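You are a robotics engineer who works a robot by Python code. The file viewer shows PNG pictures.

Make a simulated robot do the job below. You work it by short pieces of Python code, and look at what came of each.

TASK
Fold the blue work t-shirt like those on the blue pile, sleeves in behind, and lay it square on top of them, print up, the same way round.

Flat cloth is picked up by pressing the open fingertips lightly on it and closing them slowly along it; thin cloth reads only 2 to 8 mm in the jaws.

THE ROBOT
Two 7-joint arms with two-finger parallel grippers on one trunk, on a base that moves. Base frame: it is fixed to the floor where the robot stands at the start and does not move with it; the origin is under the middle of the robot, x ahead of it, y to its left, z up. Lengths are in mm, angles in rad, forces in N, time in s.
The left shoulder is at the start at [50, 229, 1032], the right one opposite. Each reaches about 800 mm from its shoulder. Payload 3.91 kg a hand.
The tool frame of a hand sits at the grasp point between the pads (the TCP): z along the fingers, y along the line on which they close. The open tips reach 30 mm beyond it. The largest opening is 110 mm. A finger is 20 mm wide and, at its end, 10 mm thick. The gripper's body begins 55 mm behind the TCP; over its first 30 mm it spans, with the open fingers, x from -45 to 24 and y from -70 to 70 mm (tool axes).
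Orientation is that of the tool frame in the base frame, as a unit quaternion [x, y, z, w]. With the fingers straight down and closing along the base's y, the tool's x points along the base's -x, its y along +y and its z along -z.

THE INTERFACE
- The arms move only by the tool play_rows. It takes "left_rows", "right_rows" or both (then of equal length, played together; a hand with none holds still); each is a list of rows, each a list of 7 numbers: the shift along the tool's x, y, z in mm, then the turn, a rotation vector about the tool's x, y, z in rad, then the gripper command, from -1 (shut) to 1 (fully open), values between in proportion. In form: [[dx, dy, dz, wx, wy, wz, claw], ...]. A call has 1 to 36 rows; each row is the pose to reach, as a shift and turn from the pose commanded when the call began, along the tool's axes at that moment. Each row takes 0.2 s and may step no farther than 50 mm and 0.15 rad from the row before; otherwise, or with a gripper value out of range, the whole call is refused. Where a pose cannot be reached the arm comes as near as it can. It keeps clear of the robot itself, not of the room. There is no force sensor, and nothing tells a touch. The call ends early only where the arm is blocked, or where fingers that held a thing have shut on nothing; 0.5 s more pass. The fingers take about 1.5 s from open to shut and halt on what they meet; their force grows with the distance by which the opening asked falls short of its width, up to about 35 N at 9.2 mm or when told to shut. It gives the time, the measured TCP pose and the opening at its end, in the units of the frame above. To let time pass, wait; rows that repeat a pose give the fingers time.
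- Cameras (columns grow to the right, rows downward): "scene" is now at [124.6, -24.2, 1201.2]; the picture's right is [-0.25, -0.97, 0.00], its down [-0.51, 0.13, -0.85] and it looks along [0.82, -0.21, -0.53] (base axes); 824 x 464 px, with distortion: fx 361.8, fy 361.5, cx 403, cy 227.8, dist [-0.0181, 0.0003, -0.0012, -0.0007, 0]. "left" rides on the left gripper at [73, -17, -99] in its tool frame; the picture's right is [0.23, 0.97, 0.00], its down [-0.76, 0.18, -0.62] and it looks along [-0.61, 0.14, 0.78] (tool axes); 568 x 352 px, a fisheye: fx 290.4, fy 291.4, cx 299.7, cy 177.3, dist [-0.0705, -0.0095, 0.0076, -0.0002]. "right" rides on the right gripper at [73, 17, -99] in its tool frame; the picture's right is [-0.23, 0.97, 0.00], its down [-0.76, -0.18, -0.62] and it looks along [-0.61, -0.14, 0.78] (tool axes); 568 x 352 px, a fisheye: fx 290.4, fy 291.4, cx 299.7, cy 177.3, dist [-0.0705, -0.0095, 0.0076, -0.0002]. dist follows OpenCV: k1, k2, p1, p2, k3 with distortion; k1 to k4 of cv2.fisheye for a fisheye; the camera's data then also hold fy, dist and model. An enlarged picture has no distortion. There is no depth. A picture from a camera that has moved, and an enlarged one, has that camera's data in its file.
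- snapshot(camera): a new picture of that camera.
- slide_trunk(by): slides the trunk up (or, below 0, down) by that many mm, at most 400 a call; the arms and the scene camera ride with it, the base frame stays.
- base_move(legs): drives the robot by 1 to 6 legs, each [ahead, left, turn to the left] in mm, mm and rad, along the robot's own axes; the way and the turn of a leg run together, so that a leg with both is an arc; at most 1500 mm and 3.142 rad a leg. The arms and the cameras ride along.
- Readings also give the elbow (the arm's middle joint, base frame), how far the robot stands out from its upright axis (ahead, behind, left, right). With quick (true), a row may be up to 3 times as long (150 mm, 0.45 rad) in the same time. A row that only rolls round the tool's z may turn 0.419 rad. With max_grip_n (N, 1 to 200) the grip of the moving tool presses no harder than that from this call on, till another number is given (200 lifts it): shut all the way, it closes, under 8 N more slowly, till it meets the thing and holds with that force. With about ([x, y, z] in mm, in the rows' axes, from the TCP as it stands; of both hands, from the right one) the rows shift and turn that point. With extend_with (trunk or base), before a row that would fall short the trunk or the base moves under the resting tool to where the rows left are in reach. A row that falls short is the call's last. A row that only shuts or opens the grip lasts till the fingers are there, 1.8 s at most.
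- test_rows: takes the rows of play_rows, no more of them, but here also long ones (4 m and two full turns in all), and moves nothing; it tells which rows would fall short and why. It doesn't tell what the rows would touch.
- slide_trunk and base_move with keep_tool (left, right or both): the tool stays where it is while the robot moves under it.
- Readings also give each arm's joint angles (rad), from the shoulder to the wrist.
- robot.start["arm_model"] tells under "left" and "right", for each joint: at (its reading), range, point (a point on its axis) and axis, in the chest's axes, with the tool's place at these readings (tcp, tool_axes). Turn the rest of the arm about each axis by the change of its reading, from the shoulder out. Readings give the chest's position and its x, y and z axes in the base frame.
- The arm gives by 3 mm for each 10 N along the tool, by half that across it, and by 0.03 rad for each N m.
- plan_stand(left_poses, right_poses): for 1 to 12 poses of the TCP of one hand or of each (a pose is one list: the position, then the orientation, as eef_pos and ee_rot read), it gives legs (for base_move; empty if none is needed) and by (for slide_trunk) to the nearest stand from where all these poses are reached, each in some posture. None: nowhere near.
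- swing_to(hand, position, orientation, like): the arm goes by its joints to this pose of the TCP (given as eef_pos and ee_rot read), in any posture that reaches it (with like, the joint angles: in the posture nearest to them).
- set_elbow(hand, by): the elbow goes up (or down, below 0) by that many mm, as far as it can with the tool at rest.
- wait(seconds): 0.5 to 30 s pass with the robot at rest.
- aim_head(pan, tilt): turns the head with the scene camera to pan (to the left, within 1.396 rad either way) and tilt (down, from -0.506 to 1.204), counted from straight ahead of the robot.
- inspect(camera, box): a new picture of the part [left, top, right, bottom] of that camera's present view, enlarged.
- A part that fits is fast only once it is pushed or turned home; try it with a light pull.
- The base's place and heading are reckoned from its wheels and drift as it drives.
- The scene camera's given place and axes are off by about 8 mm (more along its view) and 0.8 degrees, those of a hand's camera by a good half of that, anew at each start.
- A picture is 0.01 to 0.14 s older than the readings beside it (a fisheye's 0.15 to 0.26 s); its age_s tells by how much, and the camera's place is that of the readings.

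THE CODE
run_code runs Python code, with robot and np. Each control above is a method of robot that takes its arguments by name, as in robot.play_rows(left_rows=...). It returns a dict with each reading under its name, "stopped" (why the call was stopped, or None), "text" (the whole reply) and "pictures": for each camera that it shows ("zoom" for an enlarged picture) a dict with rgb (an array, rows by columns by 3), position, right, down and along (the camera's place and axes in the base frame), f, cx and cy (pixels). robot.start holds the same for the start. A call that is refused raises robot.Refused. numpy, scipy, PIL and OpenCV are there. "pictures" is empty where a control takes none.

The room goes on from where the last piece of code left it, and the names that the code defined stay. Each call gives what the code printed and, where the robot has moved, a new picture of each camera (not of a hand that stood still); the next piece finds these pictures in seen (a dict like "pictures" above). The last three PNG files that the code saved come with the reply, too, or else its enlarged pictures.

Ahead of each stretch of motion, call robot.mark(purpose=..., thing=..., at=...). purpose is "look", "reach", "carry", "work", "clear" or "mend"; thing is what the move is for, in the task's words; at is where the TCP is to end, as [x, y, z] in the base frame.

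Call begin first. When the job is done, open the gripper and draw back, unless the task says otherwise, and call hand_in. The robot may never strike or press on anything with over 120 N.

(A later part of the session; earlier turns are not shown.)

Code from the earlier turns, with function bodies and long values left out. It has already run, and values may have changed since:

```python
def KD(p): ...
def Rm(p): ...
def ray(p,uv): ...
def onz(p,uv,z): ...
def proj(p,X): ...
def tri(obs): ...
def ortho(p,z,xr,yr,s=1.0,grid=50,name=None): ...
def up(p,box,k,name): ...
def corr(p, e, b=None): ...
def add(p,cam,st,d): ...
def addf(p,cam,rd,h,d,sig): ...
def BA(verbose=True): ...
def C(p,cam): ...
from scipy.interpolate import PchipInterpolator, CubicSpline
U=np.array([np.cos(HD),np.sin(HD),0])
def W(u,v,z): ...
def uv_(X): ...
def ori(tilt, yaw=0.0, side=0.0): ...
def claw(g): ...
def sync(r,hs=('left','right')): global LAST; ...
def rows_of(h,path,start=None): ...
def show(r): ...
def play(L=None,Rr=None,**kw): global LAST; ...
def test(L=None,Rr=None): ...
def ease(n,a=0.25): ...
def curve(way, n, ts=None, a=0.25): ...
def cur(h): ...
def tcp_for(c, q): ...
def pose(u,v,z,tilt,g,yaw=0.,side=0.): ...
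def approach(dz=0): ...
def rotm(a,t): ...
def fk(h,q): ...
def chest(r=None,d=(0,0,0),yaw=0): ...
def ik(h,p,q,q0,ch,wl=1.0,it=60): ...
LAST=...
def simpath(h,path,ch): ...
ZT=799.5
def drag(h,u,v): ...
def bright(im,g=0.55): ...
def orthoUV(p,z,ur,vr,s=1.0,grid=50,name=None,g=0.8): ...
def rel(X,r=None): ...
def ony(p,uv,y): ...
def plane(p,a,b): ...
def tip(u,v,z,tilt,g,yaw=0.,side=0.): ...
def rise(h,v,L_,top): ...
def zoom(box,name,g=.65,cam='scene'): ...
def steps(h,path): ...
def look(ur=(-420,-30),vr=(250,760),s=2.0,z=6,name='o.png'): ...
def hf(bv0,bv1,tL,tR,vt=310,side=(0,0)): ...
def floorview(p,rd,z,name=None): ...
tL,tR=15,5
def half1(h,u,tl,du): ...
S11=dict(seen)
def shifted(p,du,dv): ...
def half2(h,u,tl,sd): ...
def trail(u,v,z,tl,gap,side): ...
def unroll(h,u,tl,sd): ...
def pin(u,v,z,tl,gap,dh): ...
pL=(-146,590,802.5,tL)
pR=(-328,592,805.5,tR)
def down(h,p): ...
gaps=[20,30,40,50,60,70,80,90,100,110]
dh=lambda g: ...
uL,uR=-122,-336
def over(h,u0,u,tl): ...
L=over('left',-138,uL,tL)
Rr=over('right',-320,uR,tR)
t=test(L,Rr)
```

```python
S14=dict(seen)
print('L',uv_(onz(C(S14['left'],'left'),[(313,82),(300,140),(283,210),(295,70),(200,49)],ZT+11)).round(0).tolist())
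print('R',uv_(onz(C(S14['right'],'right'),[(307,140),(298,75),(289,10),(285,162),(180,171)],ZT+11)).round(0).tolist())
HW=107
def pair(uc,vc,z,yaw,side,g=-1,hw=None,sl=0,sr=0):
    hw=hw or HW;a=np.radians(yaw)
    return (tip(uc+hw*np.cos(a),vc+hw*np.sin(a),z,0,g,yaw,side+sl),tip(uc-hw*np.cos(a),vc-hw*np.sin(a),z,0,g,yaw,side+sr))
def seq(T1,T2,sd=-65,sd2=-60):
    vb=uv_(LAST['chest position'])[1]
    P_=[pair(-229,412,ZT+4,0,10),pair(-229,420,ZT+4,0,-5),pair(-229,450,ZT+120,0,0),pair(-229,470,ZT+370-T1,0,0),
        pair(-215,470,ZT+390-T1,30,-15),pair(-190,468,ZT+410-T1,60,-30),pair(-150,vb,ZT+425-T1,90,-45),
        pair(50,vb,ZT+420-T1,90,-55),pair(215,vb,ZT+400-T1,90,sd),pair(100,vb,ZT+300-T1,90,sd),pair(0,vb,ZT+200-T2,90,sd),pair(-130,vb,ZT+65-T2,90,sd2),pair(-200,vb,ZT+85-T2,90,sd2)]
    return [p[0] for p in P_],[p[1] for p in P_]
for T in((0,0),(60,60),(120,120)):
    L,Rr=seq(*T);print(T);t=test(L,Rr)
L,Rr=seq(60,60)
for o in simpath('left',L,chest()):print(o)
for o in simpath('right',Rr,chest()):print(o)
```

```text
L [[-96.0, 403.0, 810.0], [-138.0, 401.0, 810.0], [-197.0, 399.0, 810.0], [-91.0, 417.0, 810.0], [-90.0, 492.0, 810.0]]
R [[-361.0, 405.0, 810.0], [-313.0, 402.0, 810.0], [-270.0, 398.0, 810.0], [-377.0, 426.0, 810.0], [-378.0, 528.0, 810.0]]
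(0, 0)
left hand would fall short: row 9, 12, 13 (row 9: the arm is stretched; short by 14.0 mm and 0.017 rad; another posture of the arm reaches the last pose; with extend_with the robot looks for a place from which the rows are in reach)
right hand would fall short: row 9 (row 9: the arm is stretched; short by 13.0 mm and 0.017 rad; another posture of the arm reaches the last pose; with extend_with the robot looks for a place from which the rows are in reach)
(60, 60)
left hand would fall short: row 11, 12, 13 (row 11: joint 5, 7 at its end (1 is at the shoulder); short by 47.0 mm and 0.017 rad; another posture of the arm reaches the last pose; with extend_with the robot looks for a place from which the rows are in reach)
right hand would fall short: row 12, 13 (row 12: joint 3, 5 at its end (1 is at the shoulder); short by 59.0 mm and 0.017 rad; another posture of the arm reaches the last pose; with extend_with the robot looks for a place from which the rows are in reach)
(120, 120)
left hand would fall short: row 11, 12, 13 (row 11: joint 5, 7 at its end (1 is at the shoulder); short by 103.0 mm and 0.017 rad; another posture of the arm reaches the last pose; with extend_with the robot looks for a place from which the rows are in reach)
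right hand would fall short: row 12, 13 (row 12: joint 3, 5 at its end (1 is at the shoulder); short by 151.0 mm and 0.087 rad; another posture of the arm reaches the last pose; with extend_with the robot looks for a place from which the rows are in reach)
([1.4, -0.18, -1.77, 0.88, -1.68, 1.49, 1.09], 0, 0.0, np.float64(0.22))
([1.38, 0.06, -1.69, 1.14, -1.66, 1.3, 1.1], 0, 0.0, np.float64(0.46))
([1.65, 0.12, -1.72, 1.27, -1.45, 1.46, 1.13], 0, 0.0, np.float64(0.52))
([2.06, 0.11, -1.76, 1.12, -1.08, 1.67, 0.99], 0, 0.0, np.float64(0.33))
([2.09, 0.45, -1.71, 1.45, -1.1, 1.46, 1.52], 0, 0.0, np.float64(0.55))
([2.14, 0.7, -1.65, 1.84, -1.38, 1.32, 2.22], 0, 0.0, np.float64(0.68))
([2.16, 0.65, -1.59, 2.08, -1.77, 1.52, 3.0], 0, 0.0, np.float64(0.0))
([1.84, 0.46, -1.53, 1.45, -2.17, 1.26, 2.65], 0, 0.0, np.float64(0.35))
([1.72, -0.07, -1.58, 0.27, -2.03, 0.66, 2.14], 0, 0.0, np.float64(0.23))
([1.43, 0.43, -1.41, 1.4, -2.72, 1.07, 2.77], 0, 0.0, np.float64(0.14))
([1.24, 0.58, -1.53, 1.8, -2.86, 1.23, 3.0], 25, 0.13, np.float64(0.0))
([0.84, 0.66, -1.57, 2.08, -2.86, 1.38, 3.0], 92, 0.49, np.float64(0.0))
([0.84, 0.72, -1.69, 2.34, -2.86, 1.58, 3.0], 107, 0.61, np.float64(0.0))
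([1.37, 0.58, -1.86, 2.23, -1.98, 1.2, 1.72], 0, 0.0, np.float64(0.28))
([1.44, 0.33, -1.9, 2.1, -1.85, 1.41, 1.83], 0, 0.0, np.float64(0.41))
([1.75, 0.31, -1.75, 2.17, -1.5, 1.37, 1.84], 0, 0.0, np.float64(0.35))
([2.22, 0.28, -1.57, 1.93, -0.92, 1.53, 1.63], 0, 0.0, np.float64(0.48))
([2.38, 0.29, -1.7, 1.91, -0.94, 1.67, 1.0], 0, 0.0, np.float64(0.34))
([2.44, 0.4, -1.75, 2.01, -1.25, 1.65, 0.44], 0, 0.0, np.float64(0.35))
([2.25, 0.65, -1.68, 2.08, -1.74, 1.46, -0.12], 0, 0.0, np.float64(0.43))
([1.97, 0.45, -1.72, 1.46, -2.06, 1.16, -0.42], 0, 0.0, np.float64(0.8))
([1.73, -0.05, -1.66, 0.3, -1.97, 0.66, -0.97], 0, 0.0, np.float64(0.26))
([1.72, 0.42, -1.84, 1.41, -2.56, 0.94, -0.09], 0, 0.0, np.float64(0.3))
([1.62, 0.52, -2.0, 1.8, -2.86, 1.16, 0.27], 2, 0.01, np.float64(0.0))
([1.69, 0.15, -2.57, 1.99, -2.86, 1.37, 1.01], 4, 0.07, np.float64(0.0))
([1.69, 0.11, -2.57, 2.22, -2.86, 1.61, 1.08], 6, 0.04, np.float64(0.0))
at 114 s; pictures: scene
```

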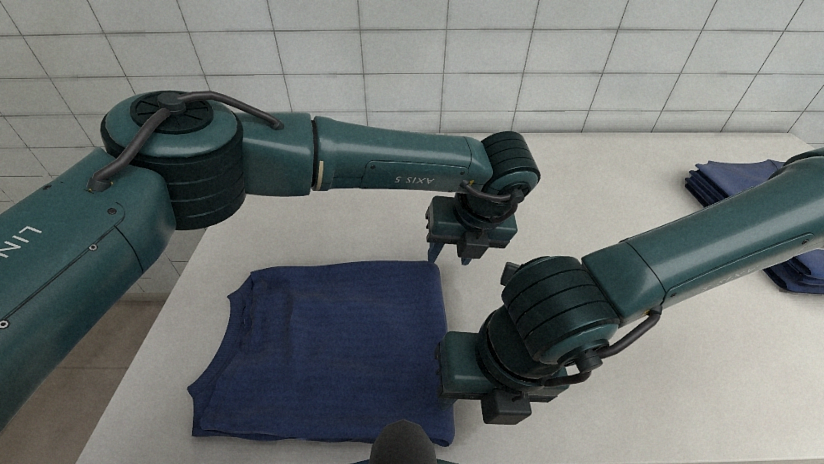

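```python
def lay(T,dv,du,sdF,sdE):
    vb=uv_(LAST['chest position'])[1]+dv
    P_=[pair(-229,412,ZT+4,0,10),pair(-229,470,ZT+340,0,0),pair(-215,470,ZT+360,30,-10),pair(-190,468,ZT+380,60,-20),pair(-100-du,vb,ZT+415-T,90,-40),
        pair(50-du,vb,ZT+415-T,90,-62),pair(210-du,vb,ZT+400-T,90,sdF),pair(100-du,vb,ZT+300-T,90,(2*sdF+sdE)/3+5),pair(0-du,vb,ZT+200-T,90,(sdF+2*sdE)/3+5),pair(-128-du,vb,ZT+62-T,90,sdE),pair(-170-du,vb,ZT+105-T,90,sdE+5)]
    return [p[0] for p in P_],[p[1] for p in P_]
for T,dv,du,sdF,sdE in((0,0,0,-78,-40),(0,0,0,-78,-45),(-50,0,0,-82,-45),(-50,0,0,-82,-50),(-50,40,0,-82,-50),(-80,0,15,-82,-50),(0,50,0,-80,-45),(0,-50,0,-80,-45)):
    L,Rr=lay(T,dv,du,sdF,sdE);print((T,dv,du,sdF,sdE));t=test(L,Rr)
L,Rr=lay(-50,0,0,-82,-45)
for o in simpath('left',L,chest()):print(o)
for o in simpath('right',Rr,chest()):print(o)
```

```text
(0, 0, 0, -78, -40)
every row is in reach
(0, 0, 0, -78, -45)
every row is in reach
(-50, 0, 0, -82, -45)
every row is in reach
(-50, 0, 0, -82, -50)
every row is in reach
(-50, 40, 0, -82, -50)
every row is in reach
(-80, 0, 15, -82, -50)
every row is in reach
(0, 50, 0, -80, -45)
every row is in reach
(0, -50, 0, -80, -45)
every row is in reach
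([1.4, -0.18, -1.77, 0.88, -1.68, 1.49, 1.09], 0, 0.0, np.float64(0.22))
([2.1, 0.08, -1.74, 1.04, -1.06, 1.74, 0.96], 0, 0.0, np.float64(0.27))
([2.17, 0.35, -1.75, 1.3, -1.02, 1.58, 1.47], 0, 0.0, np.float64(0.42))
([2.24, 0.56, -1.71, 1.6, -1.17, 1.47, 2.09], 0, 0.0, np.float64(0.53))
([2.36, 0.5, -1.68, 1.58, -1.49, 1.5, 2.65], 0, 0.0, np.float64(0.36))
([2.05, 0.42, -1.58, 1.36, -2.08, 1.22, 2.6], 0, 0.0, np.float64(0.4))
([1.81, 0.08, -1.61, 0.58, -2.43, 0.61, 2.57], 0, 0.0, np.float64(0.43))
([1.7, 0.41, -1.45, 1.35, -2.45, 1.12, 2.66], 0, 0.0, np.float64(0.34))
([1.49, 0.54, -1.34, 1.75, -2.45, 1.4, 2.75], 0, 0.0, np.float64(0.25))
([1.01, 0.62, -1.25, 2.15, -2.74, 1.61, 2.88], 0, 0.0, np.float64(0.12))
([1.13, 0.62, -1.22, 2.28, -2.51, 1.78, 2.94], 0, 0.0, np.float64(0.06))
([1.37, 0.58, -1.86, 2.23, -1.98, 1.2, 1.72], 0, 0.0, np.float64(0.28))
([2.26, 0.28, -1.53, 1.86, -0.87, 1.59, 1.61], 0, 0.0, np.float64(0.41))
([2.4, 0.34, -1.66, 1.85, -0.87, 1.7, 0.94], 0, 0.0, np.float64(0.31))
([2.44, 0.44, -1.72, 1.85, -1.09, 1.7, 0.29], 0, 0.0, np.float64(0.31))
([2.33, 0.51, -1.64, 1.59, -1.52, 1.53, -0.49], 0, 0.0, np.float64(0.48))
([2.11, 0.42, -1.68, 1.36, -2.02, 1.17, -0.51], 0, 0.0, np.float64(0.82))
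([1.87, 0.08, -1.8, 0.59, -2.32, 0.57, -0.49], 0, 0.0, np.float64(0.48))
([1.9, 0.41, -1.77, 1.35, -2.3, 0.99, -0.32], 0, 0.0, np.float64(0.57))
([1.82, 0.55, -1.77, 1.76, -2.27, 1.19, -0.17], 0, 0.0, np.float64(0.59))
([1.61, 0.63, -1.89, 2.15, -2.52, 1.36, 0.17], 0, 0.0, np.float64(0.34))
([1.75, 0.65, -1.85, 2.28, -2.27, 1.43, 0.17], 0, 0.0, np.float64(0.23))
at 114 s; pictures: scene
```

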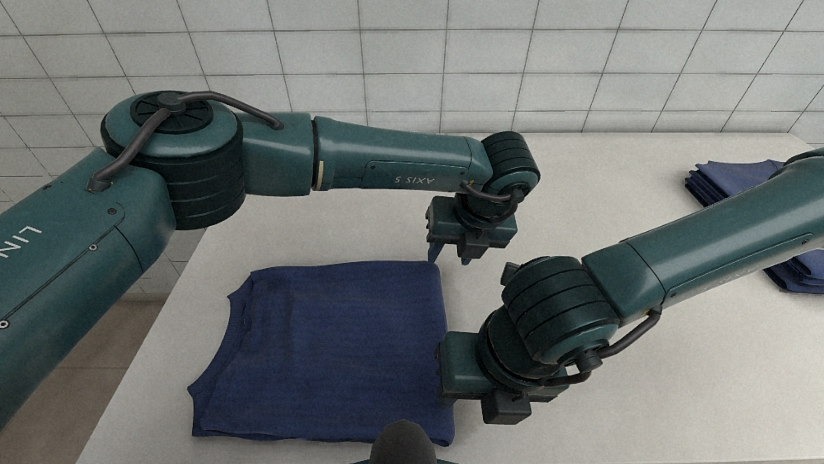

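```python
uL,uR=-120,-342
def inner(u,v,z,gap,side,g=None):
    q=ori(0,0,side);return (W(u,v,z)-q.apply([0,-gap/2,30]),q,claw(gap) if g is None else g)
iL=(uL,432,801.5);iR=(uR,433,805.5)
L=curve([cur('left'),inner(iL[0],iL[1]-1,iL[2]+28,42,9.4),inner(*iL,42,9.4)],8,ts=[0,1,2])
Rr=curve([cur('right'),inner(iR[0],iR[1]-1,iR[2]+28,42,9.4),inner(*iR,42,9.4)],8,ts=[0,1,2])
print(steps('left',L),steps('right',Rr))
t=test(L+[inner(*iL,10,-5)],Rr+[inner(*iR,10,-5)])
if 'every row' in t['text']:
    r=play(L,Rr)
    zb=zoom([180,20,420,240],'b.png',g=.5,cam='right');zc=zoom([180,20,420,240],'c.png',g=.5,cam='left')
```

```text
(np.float64(12.5), 0.083) (np.float64(11.4), 0.028)
every row is in reach
t 116.4 stopped None
left uvz [-120.3  406.   829.9] err [-0.3 -0.4  2.2] rot err [ 0.    -0.003 -0.   ] gap 43.7 j [1.428, -0.183, -1.822, 0.871, -1.618, 1.452, 1.08] elbow [-278.  619. 1094.]
right uvz [-342.3  407.8  833.7] err [-0.3  0.4  2. ] rot err [ 0.004 -0.003 -0.   ] gap 41.0 j [1.574, 0.508, -2.047, 2.257, -1.932, 1.045, 1.829] elbow [-295.  101. 1133.]
at 116 s; pictures: scene, right, left, b.png, c.png
```

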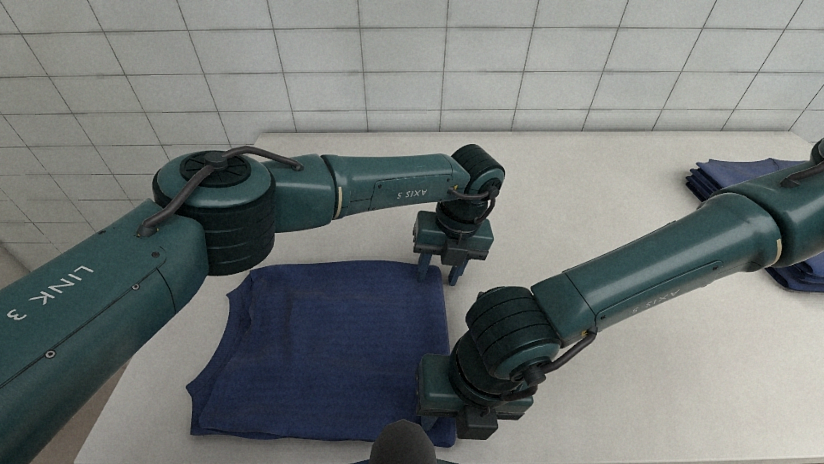

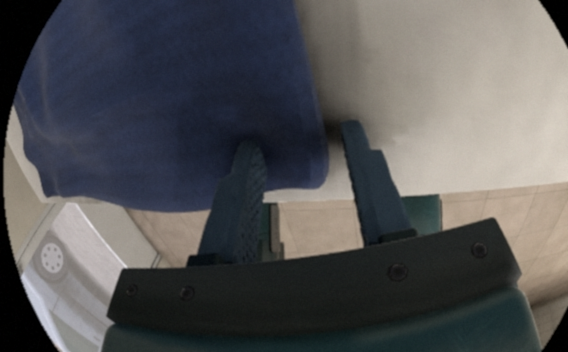

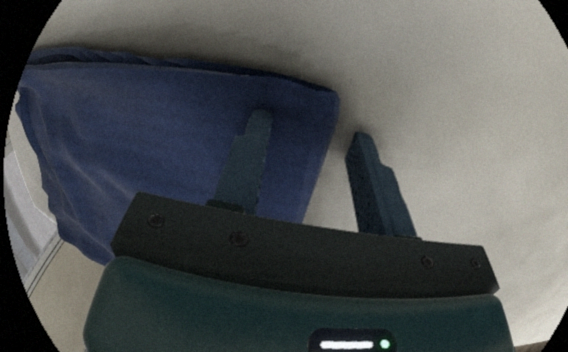

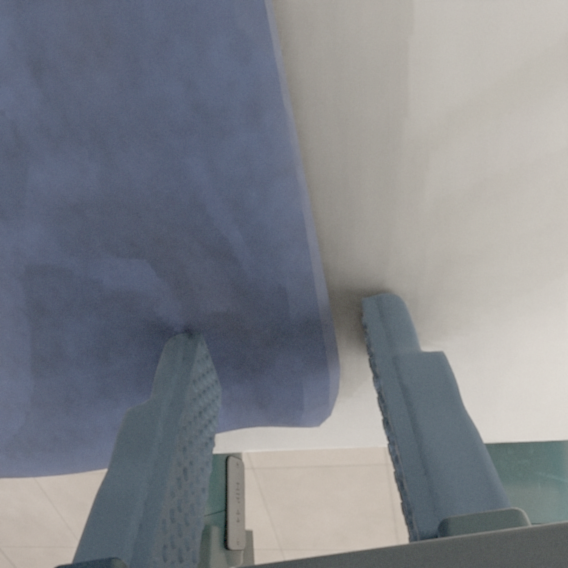

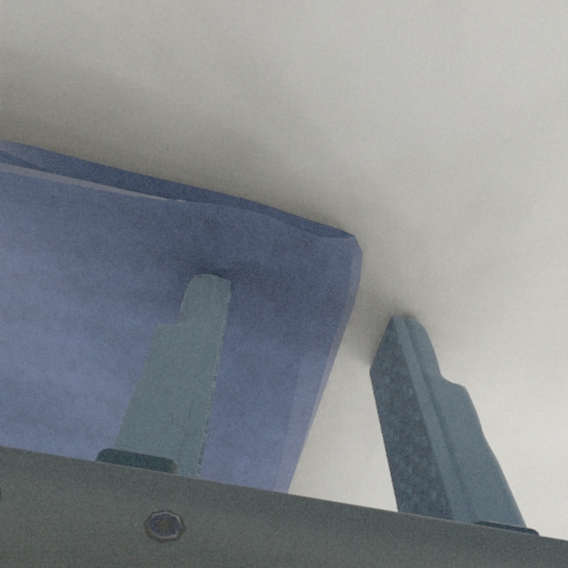

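```python
sch=[(37,10.4,None),(32,10.5,None),(27,9.5,None),(22,7.5,None),(17,4.5,None),(13,1.5,None),(10,-1,-1),(9,-2,-1),(9,-2,-1),(9,-2,-1)]
L=[inner(*iL,*x) for x in sch];Rr=[inner(*iR,*x) for x in sch]
robot.mark(purpose='work',thing='grip the folded edge of the blue t-shirt',at=L[-1][0].tolist())
r=play(L,Rr)
zb=zoom([200,20,400,220],'b.png',g=.5,cam='right');zc=zoom([210,30,410,220],'c.png',g=.5,cam='left')
```

```text
t 118.5 stopped None
left uvz [-120.1  426.9  834.9] err [-0.1 -1.7  3.3] rot err [ 0.005 -0.003 -0.004] gap 8.5 j [1.428, 0.031, -1.754, 1.119, -1.606, 1.312, 1.098] elbow [-269.  685. 1094.]
right uvz [-342.2  429.7  838.4] err [-0.2  0.1  2.8] rot err [ 0.005 -0.001 -0.   ] gap 7.7 j [1.597, 0.29, -2.007, 2.143, -1.782, 1.227, 1.887] elbow [-272.  166. 1141.]
at 119 s; pictures: scene, right, left, b.png, c.png
```

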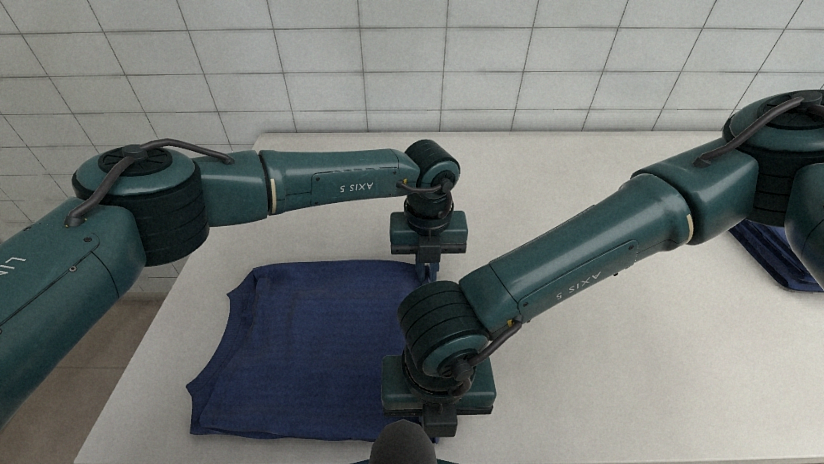

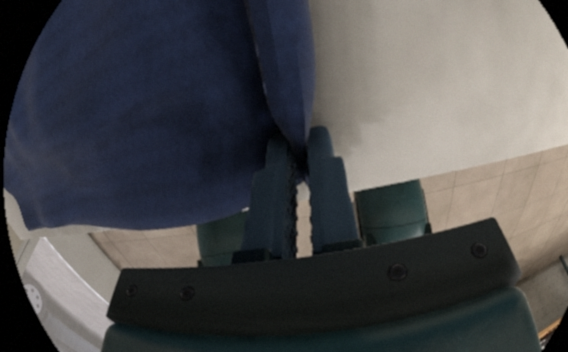

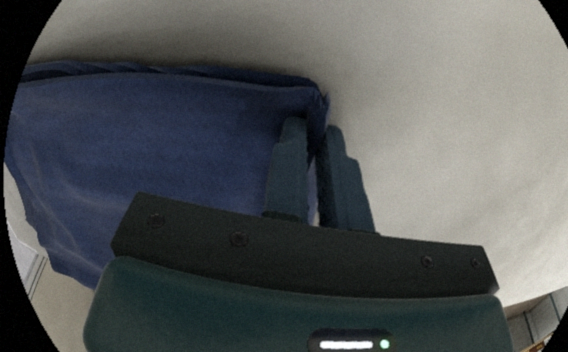

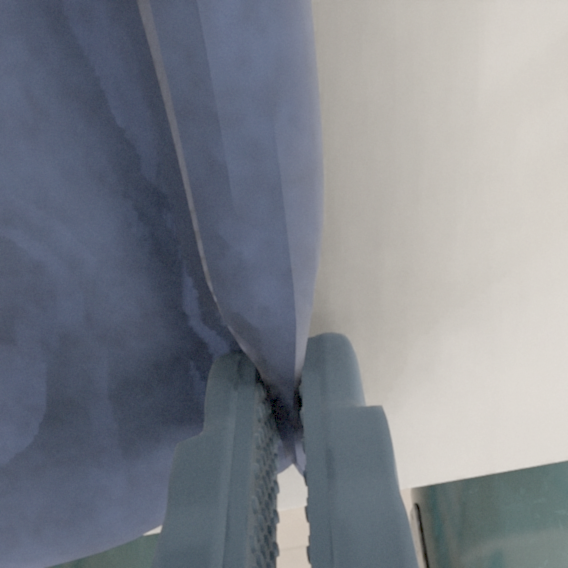

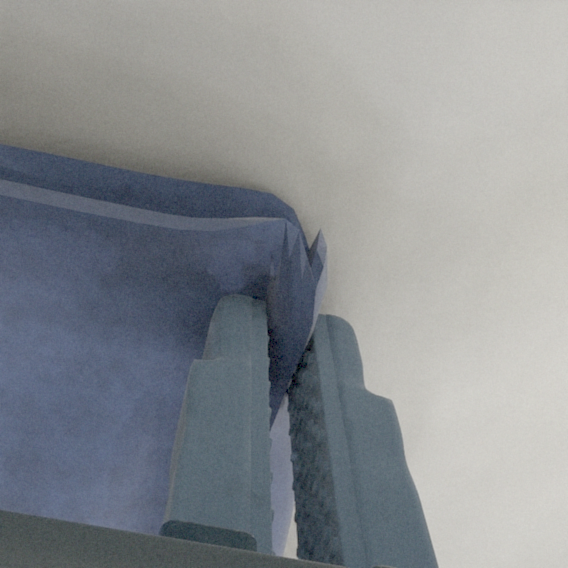

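```python
HW=112
def pcurve(ws,n,ts=None,a=.22):
    # ws: list of (uc,vc,z,yaw,side); both hands move as one rigid pair
    ws=np.array(ws,float)
    if ts is None: ts=np.r_[0,np.cumsum(np.linalg.norm(np.diff(ws*[1,1,1,3,2],axis=0),axis=1))]
    ts=np.array(ts,float)/ts[-1];X=PchipInterpolator(ts,ws)(np.clip(ease(n,a),0,1));P_=[pair(*x) for x in X]
    return [p[0] for p in P_],[p[1] for p in P_]
L,Rr=pcurve([(-231,427.5,804,0,-2),(-231,442,ZT+50,0,-1),(-230,490,ZT+190,0,0),(-226,515,ZT+310,0,0),(-222,515,ZT+372,0,0)],19)
print(steps('left',L),steps('right',Rr))
t=test(L,Rr)
if 'every row' in t['text']:
    robot.mark(purpose='carry',thing='folded blue t-shirt',at=L[-1][0].tolist())
    r=play(L,Rr)
```

```text
(np.float64(24.9), 0.006) (np.float64(24.9), 0.006)
every row is in reach
t 122.8 stopped None
left uvz [-109.9  514.9 1200.9] err [ 0.1 -0.1 -0.6] rot err [ 0.002 -0.006  0.   ] gap 7.7 j [2.1, 0.152, -1.651, 0.983, -1.133, 1.855, 0.873] elbow [-308.  722. 1298.]
right uvz [-334.   515.  1201.8] err [ 0.  -0.   0.3] rot err [0.002 0.004 0.006] gap 7.4 j [2.138, 0.099, -1.319, 1.642, -0.965, 1.792, 1.682] elbow [-315.  225. 1314.]
at 123 s; pictures: scene, right, left
```

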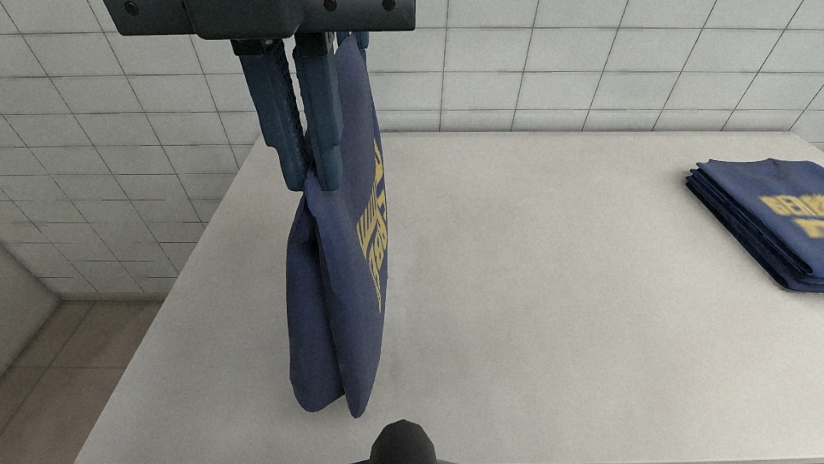

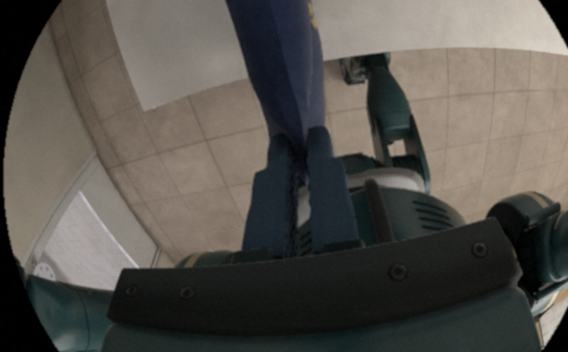

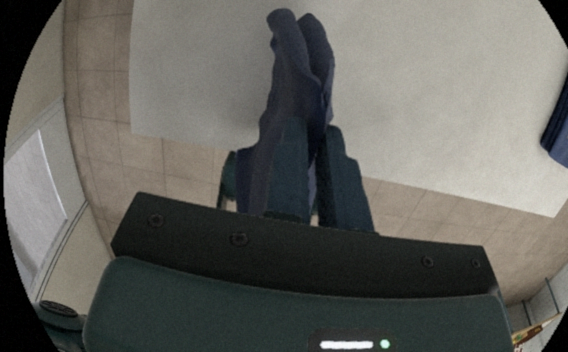

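```python
vb=uv_(LAST['chest position'])[1]
L,Rr=pcurve([(-222,515,ZT+372,0,0),(-205,505,ZT+390,30,-12),(-170,487,ZT+410,60,-28),(-90,vb,ZT+425,90,-48)],18,ts=[0,1,2,3.1])
print(steps('left',L),steps('right',Rr))
t=test(L,Rr)
if 'every row' in t['text']:
    robot.mark(purpose='carry',thing='folded blue t-shirt',at=L[-1][0].tolist())
    r=play(L,Rr)
```

```text
(np.float64(11.3), 0.127) (np.float64(25.9), 0.127)
every row is in reach
t 127.7 stopped None
left uvz [-112.   576.9 1244.7] err [0.3 0.1 0.1] rot err [ 0.003  0.003 -0.007] gap 7.2 j [2.379, 0.569, -1.812, 1.791, -1.649, 1.325, 2.798] elbow [-385.  845. 1337.]
right uvz [-112.1  353.4 1245. ] err [0.2 0.6 0.4] rot err [-0.003 -0.002 -0.003] gap 6.8 j [2.339, 0.578, -1.759, 1.796, -1.682, 1.367, -0.335] elbow [-377.   83. 1329.]
at 128 s; pictures: scene, right, left
```

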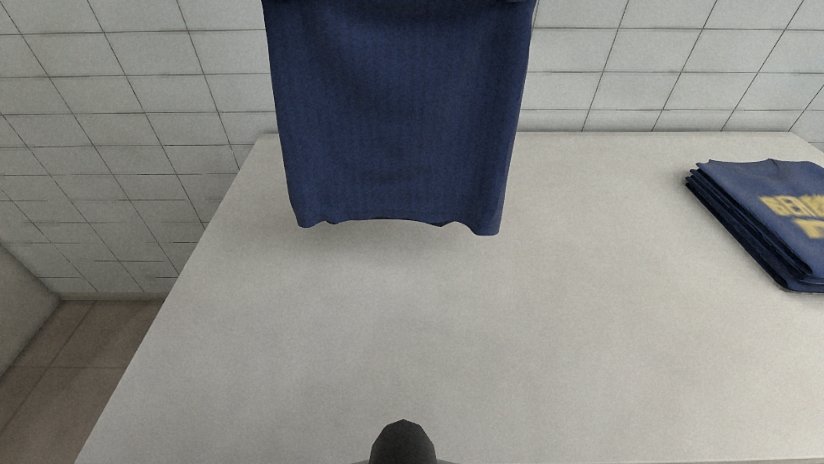

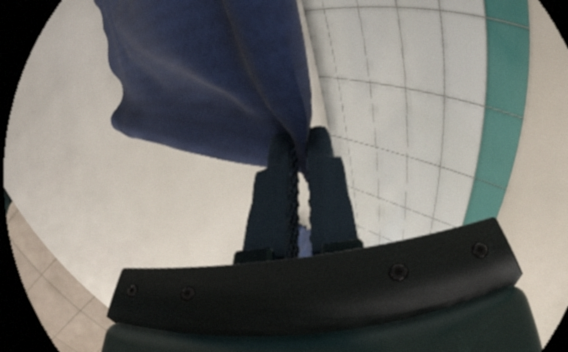

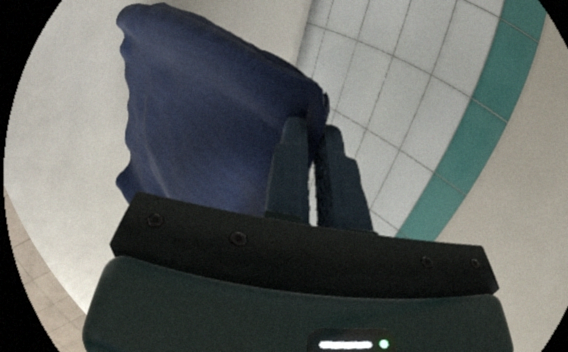

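```python
S15=dict(seen)
print(tri([(C(S15['scene'],'scene'),(497,234)),(C(S15['right'],'right'),(112,124))]))
robot.mark(purpose='carry',thing='folded blue t-shirt',at=W(-112,-214,1245).tolist())
r=robot.base_move(legs=[[0,-790,-0.004]]);sync(r);show(r);print(uv_(r['chest position']),r['robot x, y, heading'])
```

```text
(array([ 757.68852518, -390.22266784,  940.25055917]), [array([-6.1,  0.1]), array([1.9, 5.8])])
t 135.1 stopped None
left uvz [-111.6 -228.4 1244.4] err [0. 0. 0.] rot err [0. 0. 0.] gap 7.2 j [2.379, 0.569, -1.812, 1.791, -1.649, 1.325, 2.796] elbow [-385.   39. 1337.]
right uvz [-112.1 -452.4 1245.1] err [0. 0. 0.] rot err [0. 0. 0.] gap 6.8 j [2.34, 0.578, -1.759, 1.796, -1.682, 1.367, -0.333] elbow [-378. -722. 1329.]
[-625.18314683 -340.90192567 1143.5       ] [240.1, -1044.8, -0.059]
at 135 s; pictures: scene, right, left
```

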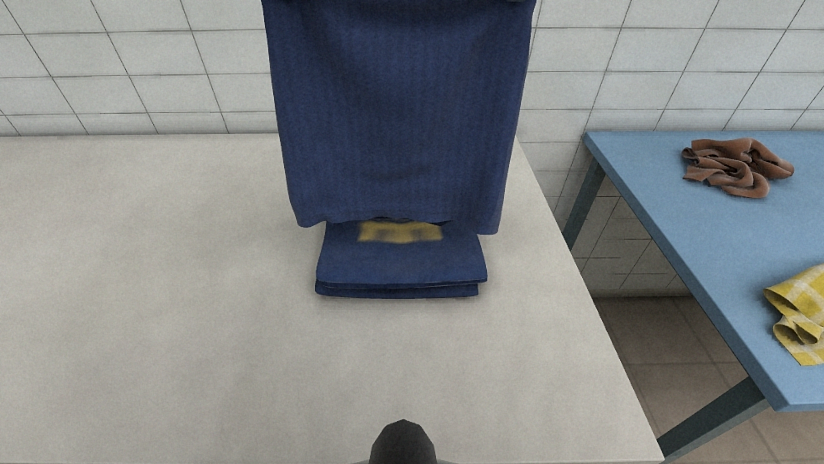

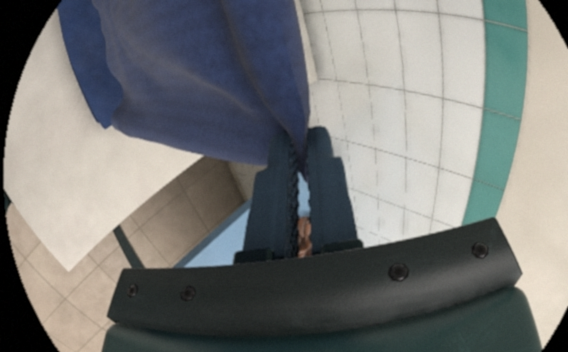

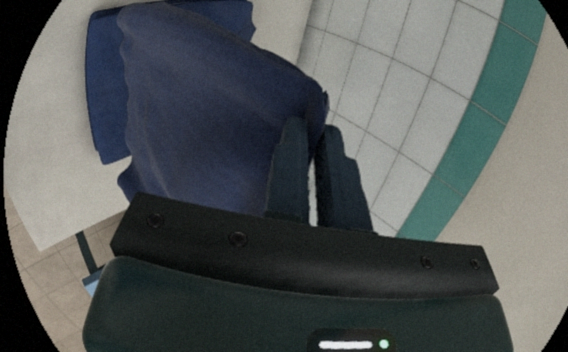

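```python
S16=dict(seen);sc=C(S16['scene'],'scene')
za=zoom([280,180,520,315],'a.png',g=.55)
orthoUV(sc,848,(-260,100),(-560,-120),s=2,g=.55,name='b.png')
print('table',uv_(onz(sc,[(665,459),(520,145),(590,295),(20,136),(270,132.5)],ZT)).round(0).tolist())
old=C(S11['scene'],'scene');print('old table corner',uv_(onz(old,[(678,131),(824,277),(150,134)],ZT)).round(0).tolist())
pl=C(S16['left'],'left');pr=C(S16['right'],'right')
print('left cam',uv_(onz(pl,[(91,15),(103,163),(252,2)],846)).round(0).tolist(),uv_(onz(pl,[(41,250)],ZT)).round(0).tolist())
print('right cam',uv_(onz(pr,[(104,129),(59,15)],846)).round(0).tolist(),uv_(onz(pr,[(69,270)],ZT)).round(0).tolist())
for n,o in(('R corner',[(sc,(497,234)),(pr,(112,124)),(pl,(117,182))]),('L corner',[(sc,(299,226)),(pl,(118,17))])):
    X,e=tri(o);print(n,uv_(X).round(0),e)
zb=zoom([40,0,300,230],'c.png',g=.55,cam='left')
```

```text
table [[-386.0, -654.0, 800.0], [329.0, -647.0, 800.0], [-147.0, -652.0, 800.0], [386.0, 720.0, 800.0], [396.0, 23.0, 800.0]]
old table corner [[403.0, -633.0, 800.0], [-115.0, -608.0, 800.0], [392.0, 831.0, 800.0]]
left cam [[-148.0, -197.0, 846.0], [-145.0, -467.0, 846.0], [168.0, -198.0, 846.0]] [[-378.0, -643.0, 800.0]]
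right cam [[-154.0, -473.0, 846.0], [-157.0, -251.0, 846.0]] [[-394.0, -653.0, 800.0]]
R corner [-140. -463.  929.] [array([-8.1,  3.3]), array([3.6, 2.3]), array([0.4, 4.2])]
L corner [-123. -195.  939.] [array([ 2.3, -1.4]), array([-1.3, -2. ])]
at 136 s; pictures: a.png, b.png, c.png
```

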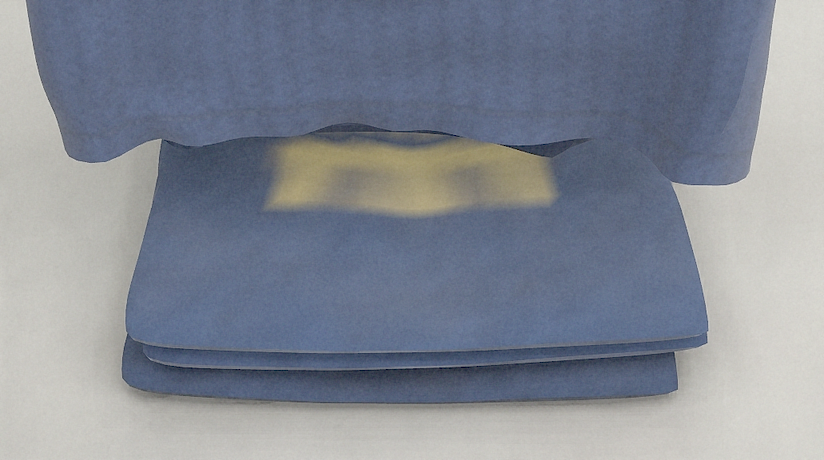

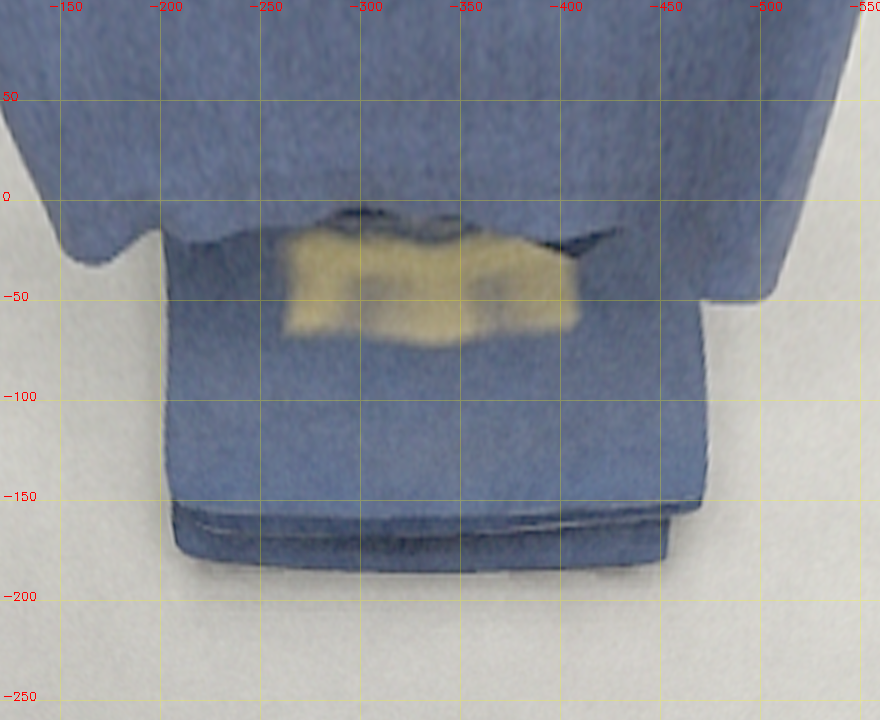

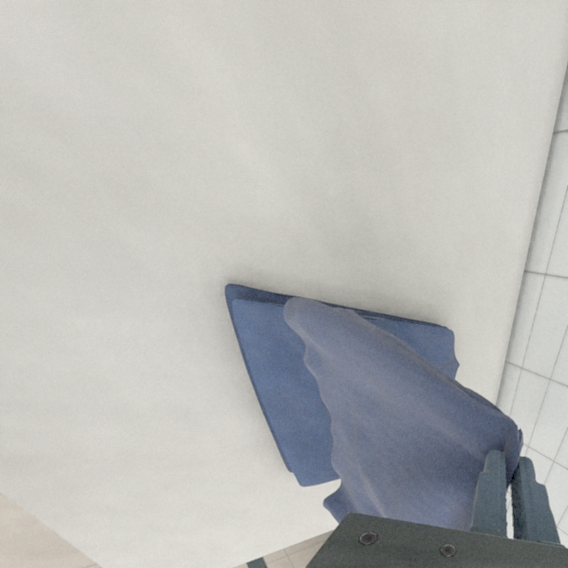

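```python
ZP=850
L,Rr=pcurve([(-90,-340.4,ZT+425,90,-48),(50,-339,ZT+420,90,-62),(190,-338,ZP+345,90,-76)],14,ts=[0,1,2],a=.35)
print(steps('left',L),steps('right',Rr))
L2,R2_=pcurve([(190,-338,ZP+345,90,-76),(150,-338,ZP+270,90,-72),(17,-339,ZP+145,90,-56),(-129,-340,ZP+14,90,-45)],12)
t=test(L+L2,Rr+R2_)
if 'every row' in t['text']:
    robot.mark(purpose='carry',thing='folded blue t-shirt onto the blue pile',at=L[-1][0].tolist())
    r=play(L,Rr)
    za=zoom([300,100,510,310],'a.png',g=.55);zb=zoom([0,0,300,260],'b.png',g=.55,cam='left');zc=zoom([0,0,300,260],'c.png',g=.55,cam='right')
```

```text
(np.float64(28.4), 0.05) (np.float64(28.4), 0.05)
every row is in reach
t 139.2 stopped None
left uvz [ 160.3 -226.2 1202.5] err [-0.6 -0.2  0.2] rot err [-0.004  0.002 -0.002] gap 7.0 j [1.916, 0.183, -1.958, 0.843, -2.253, 0.632, 2.796] elbow [-284.  -73. 1240.]
right uvz [ 160.5 -449.7 1202.2] err [-0.4  0.3 -0.1] rot err [-0.     0.002 -0.001] gap 6.6 j [1.892, 0.178, -1.901, 0.834, -2.292, 0.661, -0.367] elbow [-280. -606. 1234.]
at 140 s; pictures: scene, right, left, a.png, b.png, c.png
```

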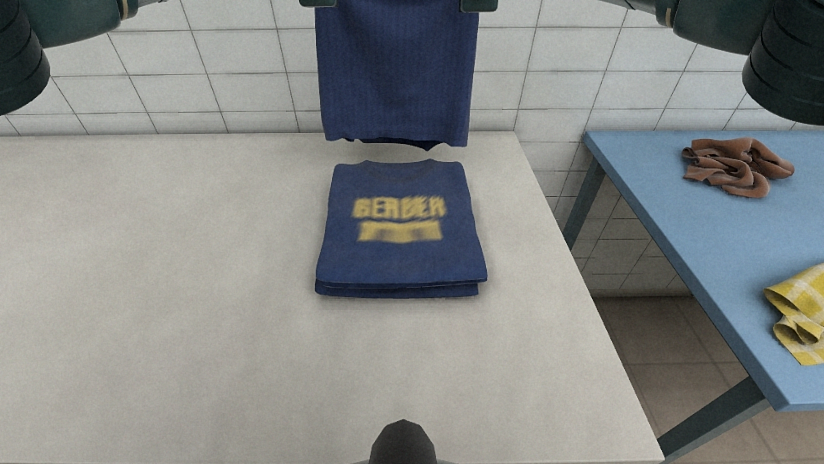

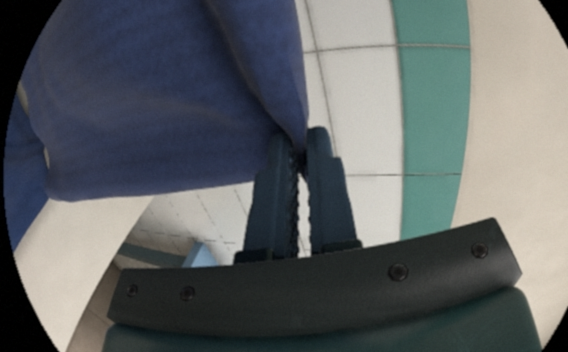

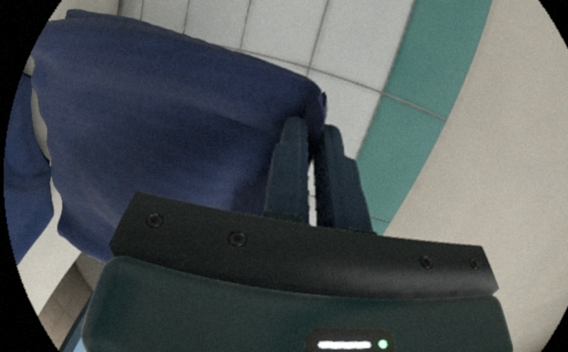

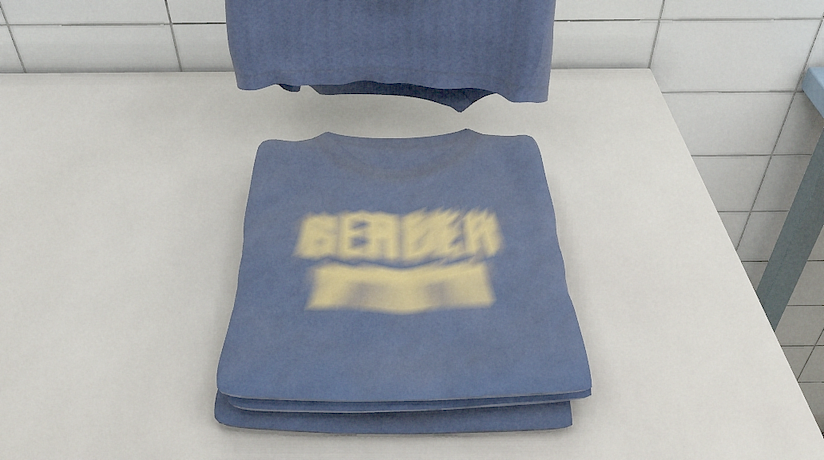

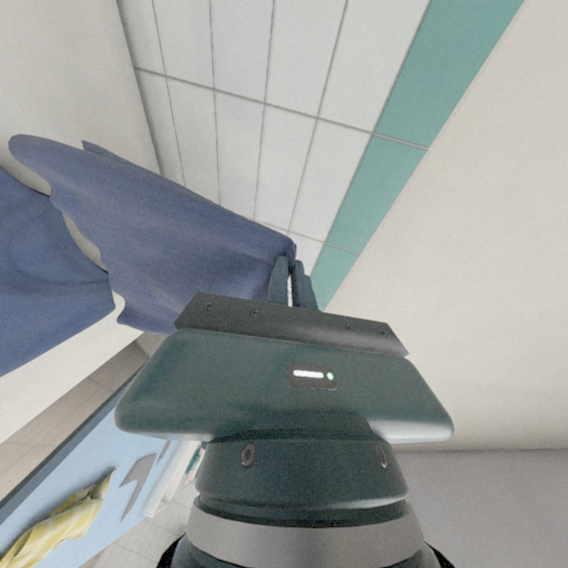

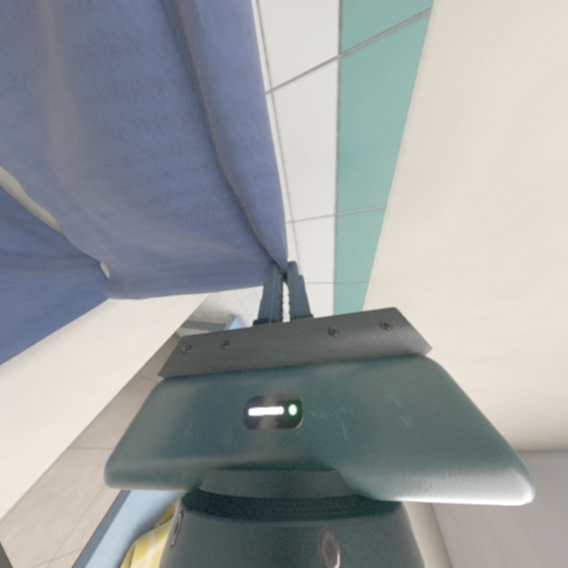

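```python
S17=dict(seen);zA=C(za,'scene');zB=C(zb,'left');zC=C(zc,'right')
for n,o in(('hem L',[(zA,(240,88)),(zB,(10,143))]),('hem R',[(zA,(546,101)),(zB,(117,320)),(zC,(108,295))]),('pile shL',[(zA,(260,142))]),):
    if len(o)>1: X,e=tri(o);print(n,uv_(X).round(0),e)
print('pile far',uv_(onz(zA,[(260,142),(535,139),(328,132),(468,129)],848)).round(0).tolist())
print('pile near',uv_(onz(zA,[(218,388),(591,388),(400,401)],847)).round(0).tolist())
for u in(170,200,230):
    d=ray(zA,[(460,112),(292,92),(240,88),(546,101)]);o=zA['position'];t=(u-uv_(o)[0])/(d@U);print(u,uv_(o+d*t[:,None]).round(0).tolist())
print('collar half corner ray',uv_(onz(zB,[(82,141)],890)).round(0),uv_(onz(zB,[(82,141)],905)).round(0))
print('pile in L cam',uv_(onz(zB,[(113,308),(48,194)],848)).round(0),'R cam',uv_(onz(zC,[(106,298),(98,260)],848)).round(0))
orthoUV(zA,848,(-220,260),(-540,-130),s=1.8,g=.6,name='a.png');
```

```text
hem L [ 168. -184.  907.] [array([ 1.4, -0.6]), array([-10010., -10143.])]
hem R [ 151. -463.  893.] [array([-10.9,   8.3]), array([5. , 2.3]), array([3.2, 1. ])]
pile far [[164.0, -194.0, 848.0], [169.0, -470.0, 848.0], [182.0, -261.0, 848.0], [187.0, -404.0, 848.0]]
pile near [[-147.0, -206.0, 847.0], [-147.0, -473.0, 847.0], [-159.0, -336.0, 847.0]]
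170 [[170.0, -393.0, 878.0], [170.0, -231.0, 901.0], [170.0, -182.0, 905.0], [170.0, -476.0, 890.0]]
200 [[200.0, -396.0, 860.0], [200.0, -226.0, 883.0], [200.0, -175.0, 888.0], [200.0, -482.0, 873.0]]
230 [[230.0, -398.0, 841.0], [230.0, -221.0, 866.0], [230.0, -168.0, 871.0], [230.0, -488.0, 855.0]]
collar half corner ray [[ 232. -174.  890.]] [[ 224. -173.  905.]]
pile in L cam [[ 169. -458.  848.]
 [ 192. -242.  848.]] R cam [[ 154. -473.  848.]
 [ 193. -414.  848.]]
at 140 s; pictures: a.png
```

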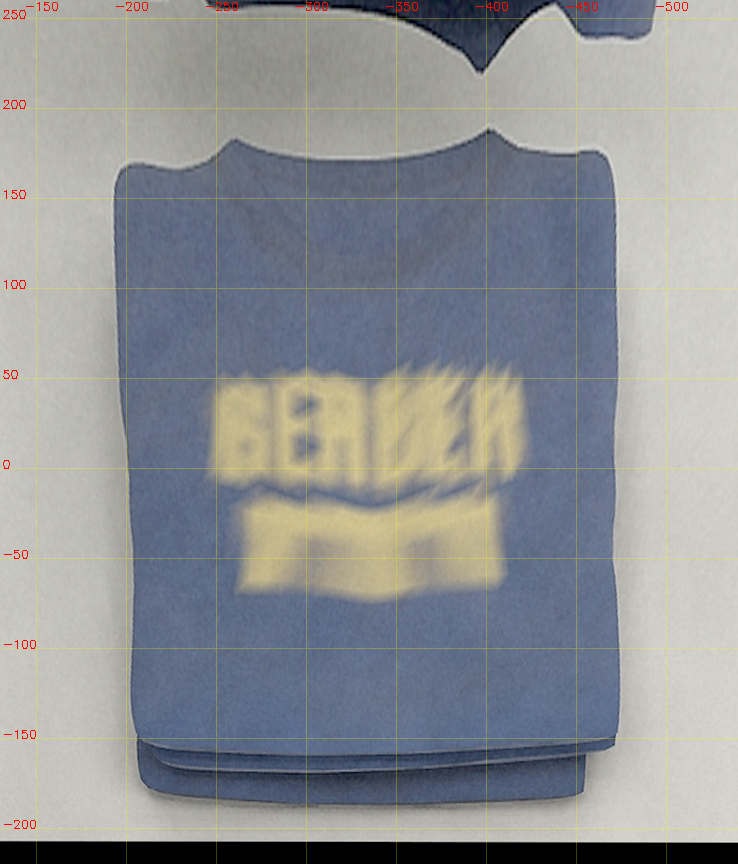

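```python
L,Rr=pcurve([(190,-338,ZP+345,90,-76),(192,-345,ZP+304,90,-75),(169,-345,ZP+282,90,-73),(140,-345,ZP+256,90,-70),(100,-344,ZP+220,90,-66)],11,ts=[0,40,72,111,165],a=.2)
print(steps('left',L),steps('right',Rr))
t=test(L,Rr)
if 'every row' in t['text']:
    r=play(L,Rr)
    za=zoom([300,80,510,300],'a.png',g=.55)
```

```text
(np.float64(19.4), 0.025) (np.float64(19.4), 0.025)
every row is in reach
t 142.4 stopped None
left uvz [  72.  -232.8 1081.8] err [-0.6 -0.8 -0.4] rot err [-0.001 -0.002  0.002] gap 7.0 j [1.707, 0.436, -1.726, 1.417, -2.555, 0.99, 2.951] elbow [-2.890e+02  1.000e+00  1.179e+03]
right uvz [  72.4 -456.  1081.7] err [-0.2  0.  -0.5] rot err [-0.001 -0.003  0.004] gap 6.6 j [1.861, 0.421, -1.965, 1.429, -2.48, 0.89, -0.047] elbow [-294. -679. 1219.]
at 142 s; pictures: scene, right, left, a.png
```

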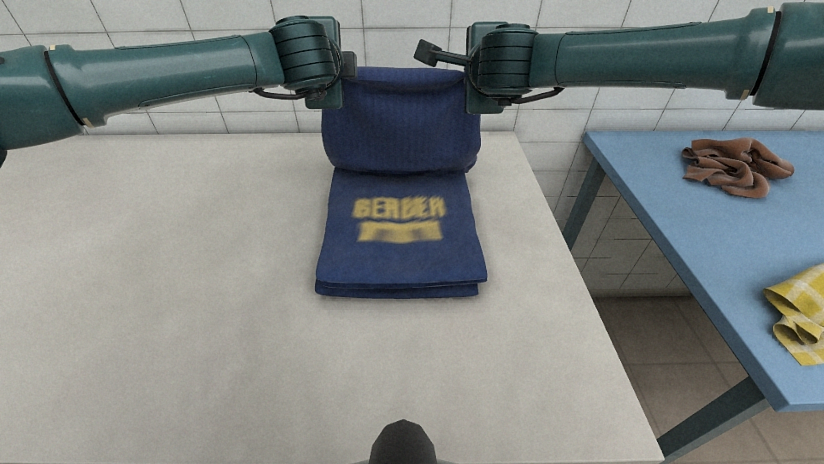

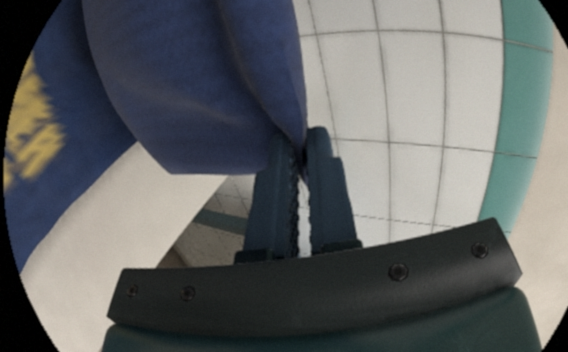

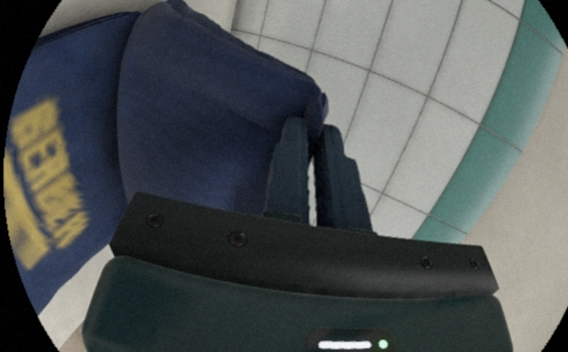

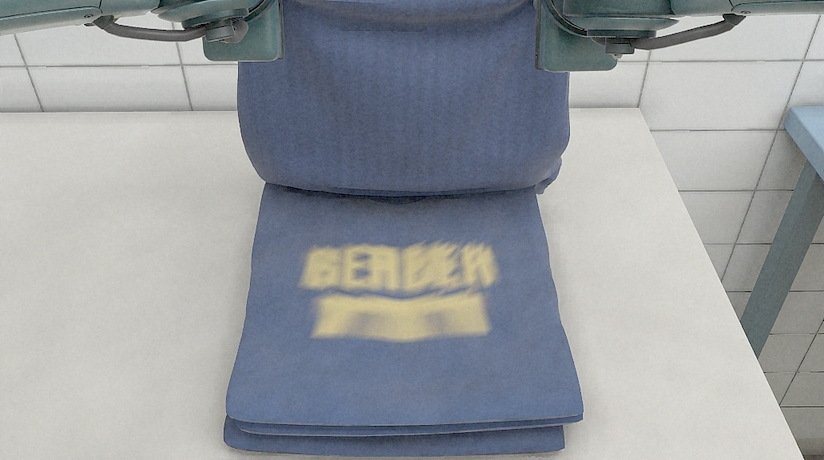

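```python
L,Rr=pcurve([(100,-344,ZP+220,90,-66),(18,-340,ZP+148,90,-56),(-58,-338,ZP+80,90,-48),(-124,-338,ZP+19,90,-44)],15,a=.3)
print(steps('left',L),steps('right',Rr))
t=test(L,Rr)
if 'every row' in t['text']:
    robot.mark(purpose='carry',thing='folded blue t-shirt onto the blue pile',at=L[-1][0].tolist())
    r=play(L,Rr)
    za=zoom([280,130,530,330],'a.png',g=.55)
    orthoUV(C(za,'scene'),866,(-240,260),(-560,-120),s=1.8,g=.6,name='b.png');
```

```text
(np.float64(26.2), 0.042) (np.float64(26.2), 0.042)
every row is in reach
t 146.3 stopped None
left uvz [-144.9 -226.1  891.1] err [-0.1 -0.1  0.5] rot err [-0.004 -0.002 -0.001] gap 7.0 j [1.11, 0.675, -1.47, 2.094, -2.738, 1.454, 3.009] elbow [-347.   67. 1032.]
right uvz [-145.1 -450.   891.6] err [-0.2 -0.   1. ] rot err [-0. -0.  0.] gap 6.6 j [1.669, 0.557, -2.091, 2.089, -2.566, 1.241, 0.307] elbow [-302. -719. 1160.]
at 146 s; pictures: scene, right, left, a.png, b.png
```

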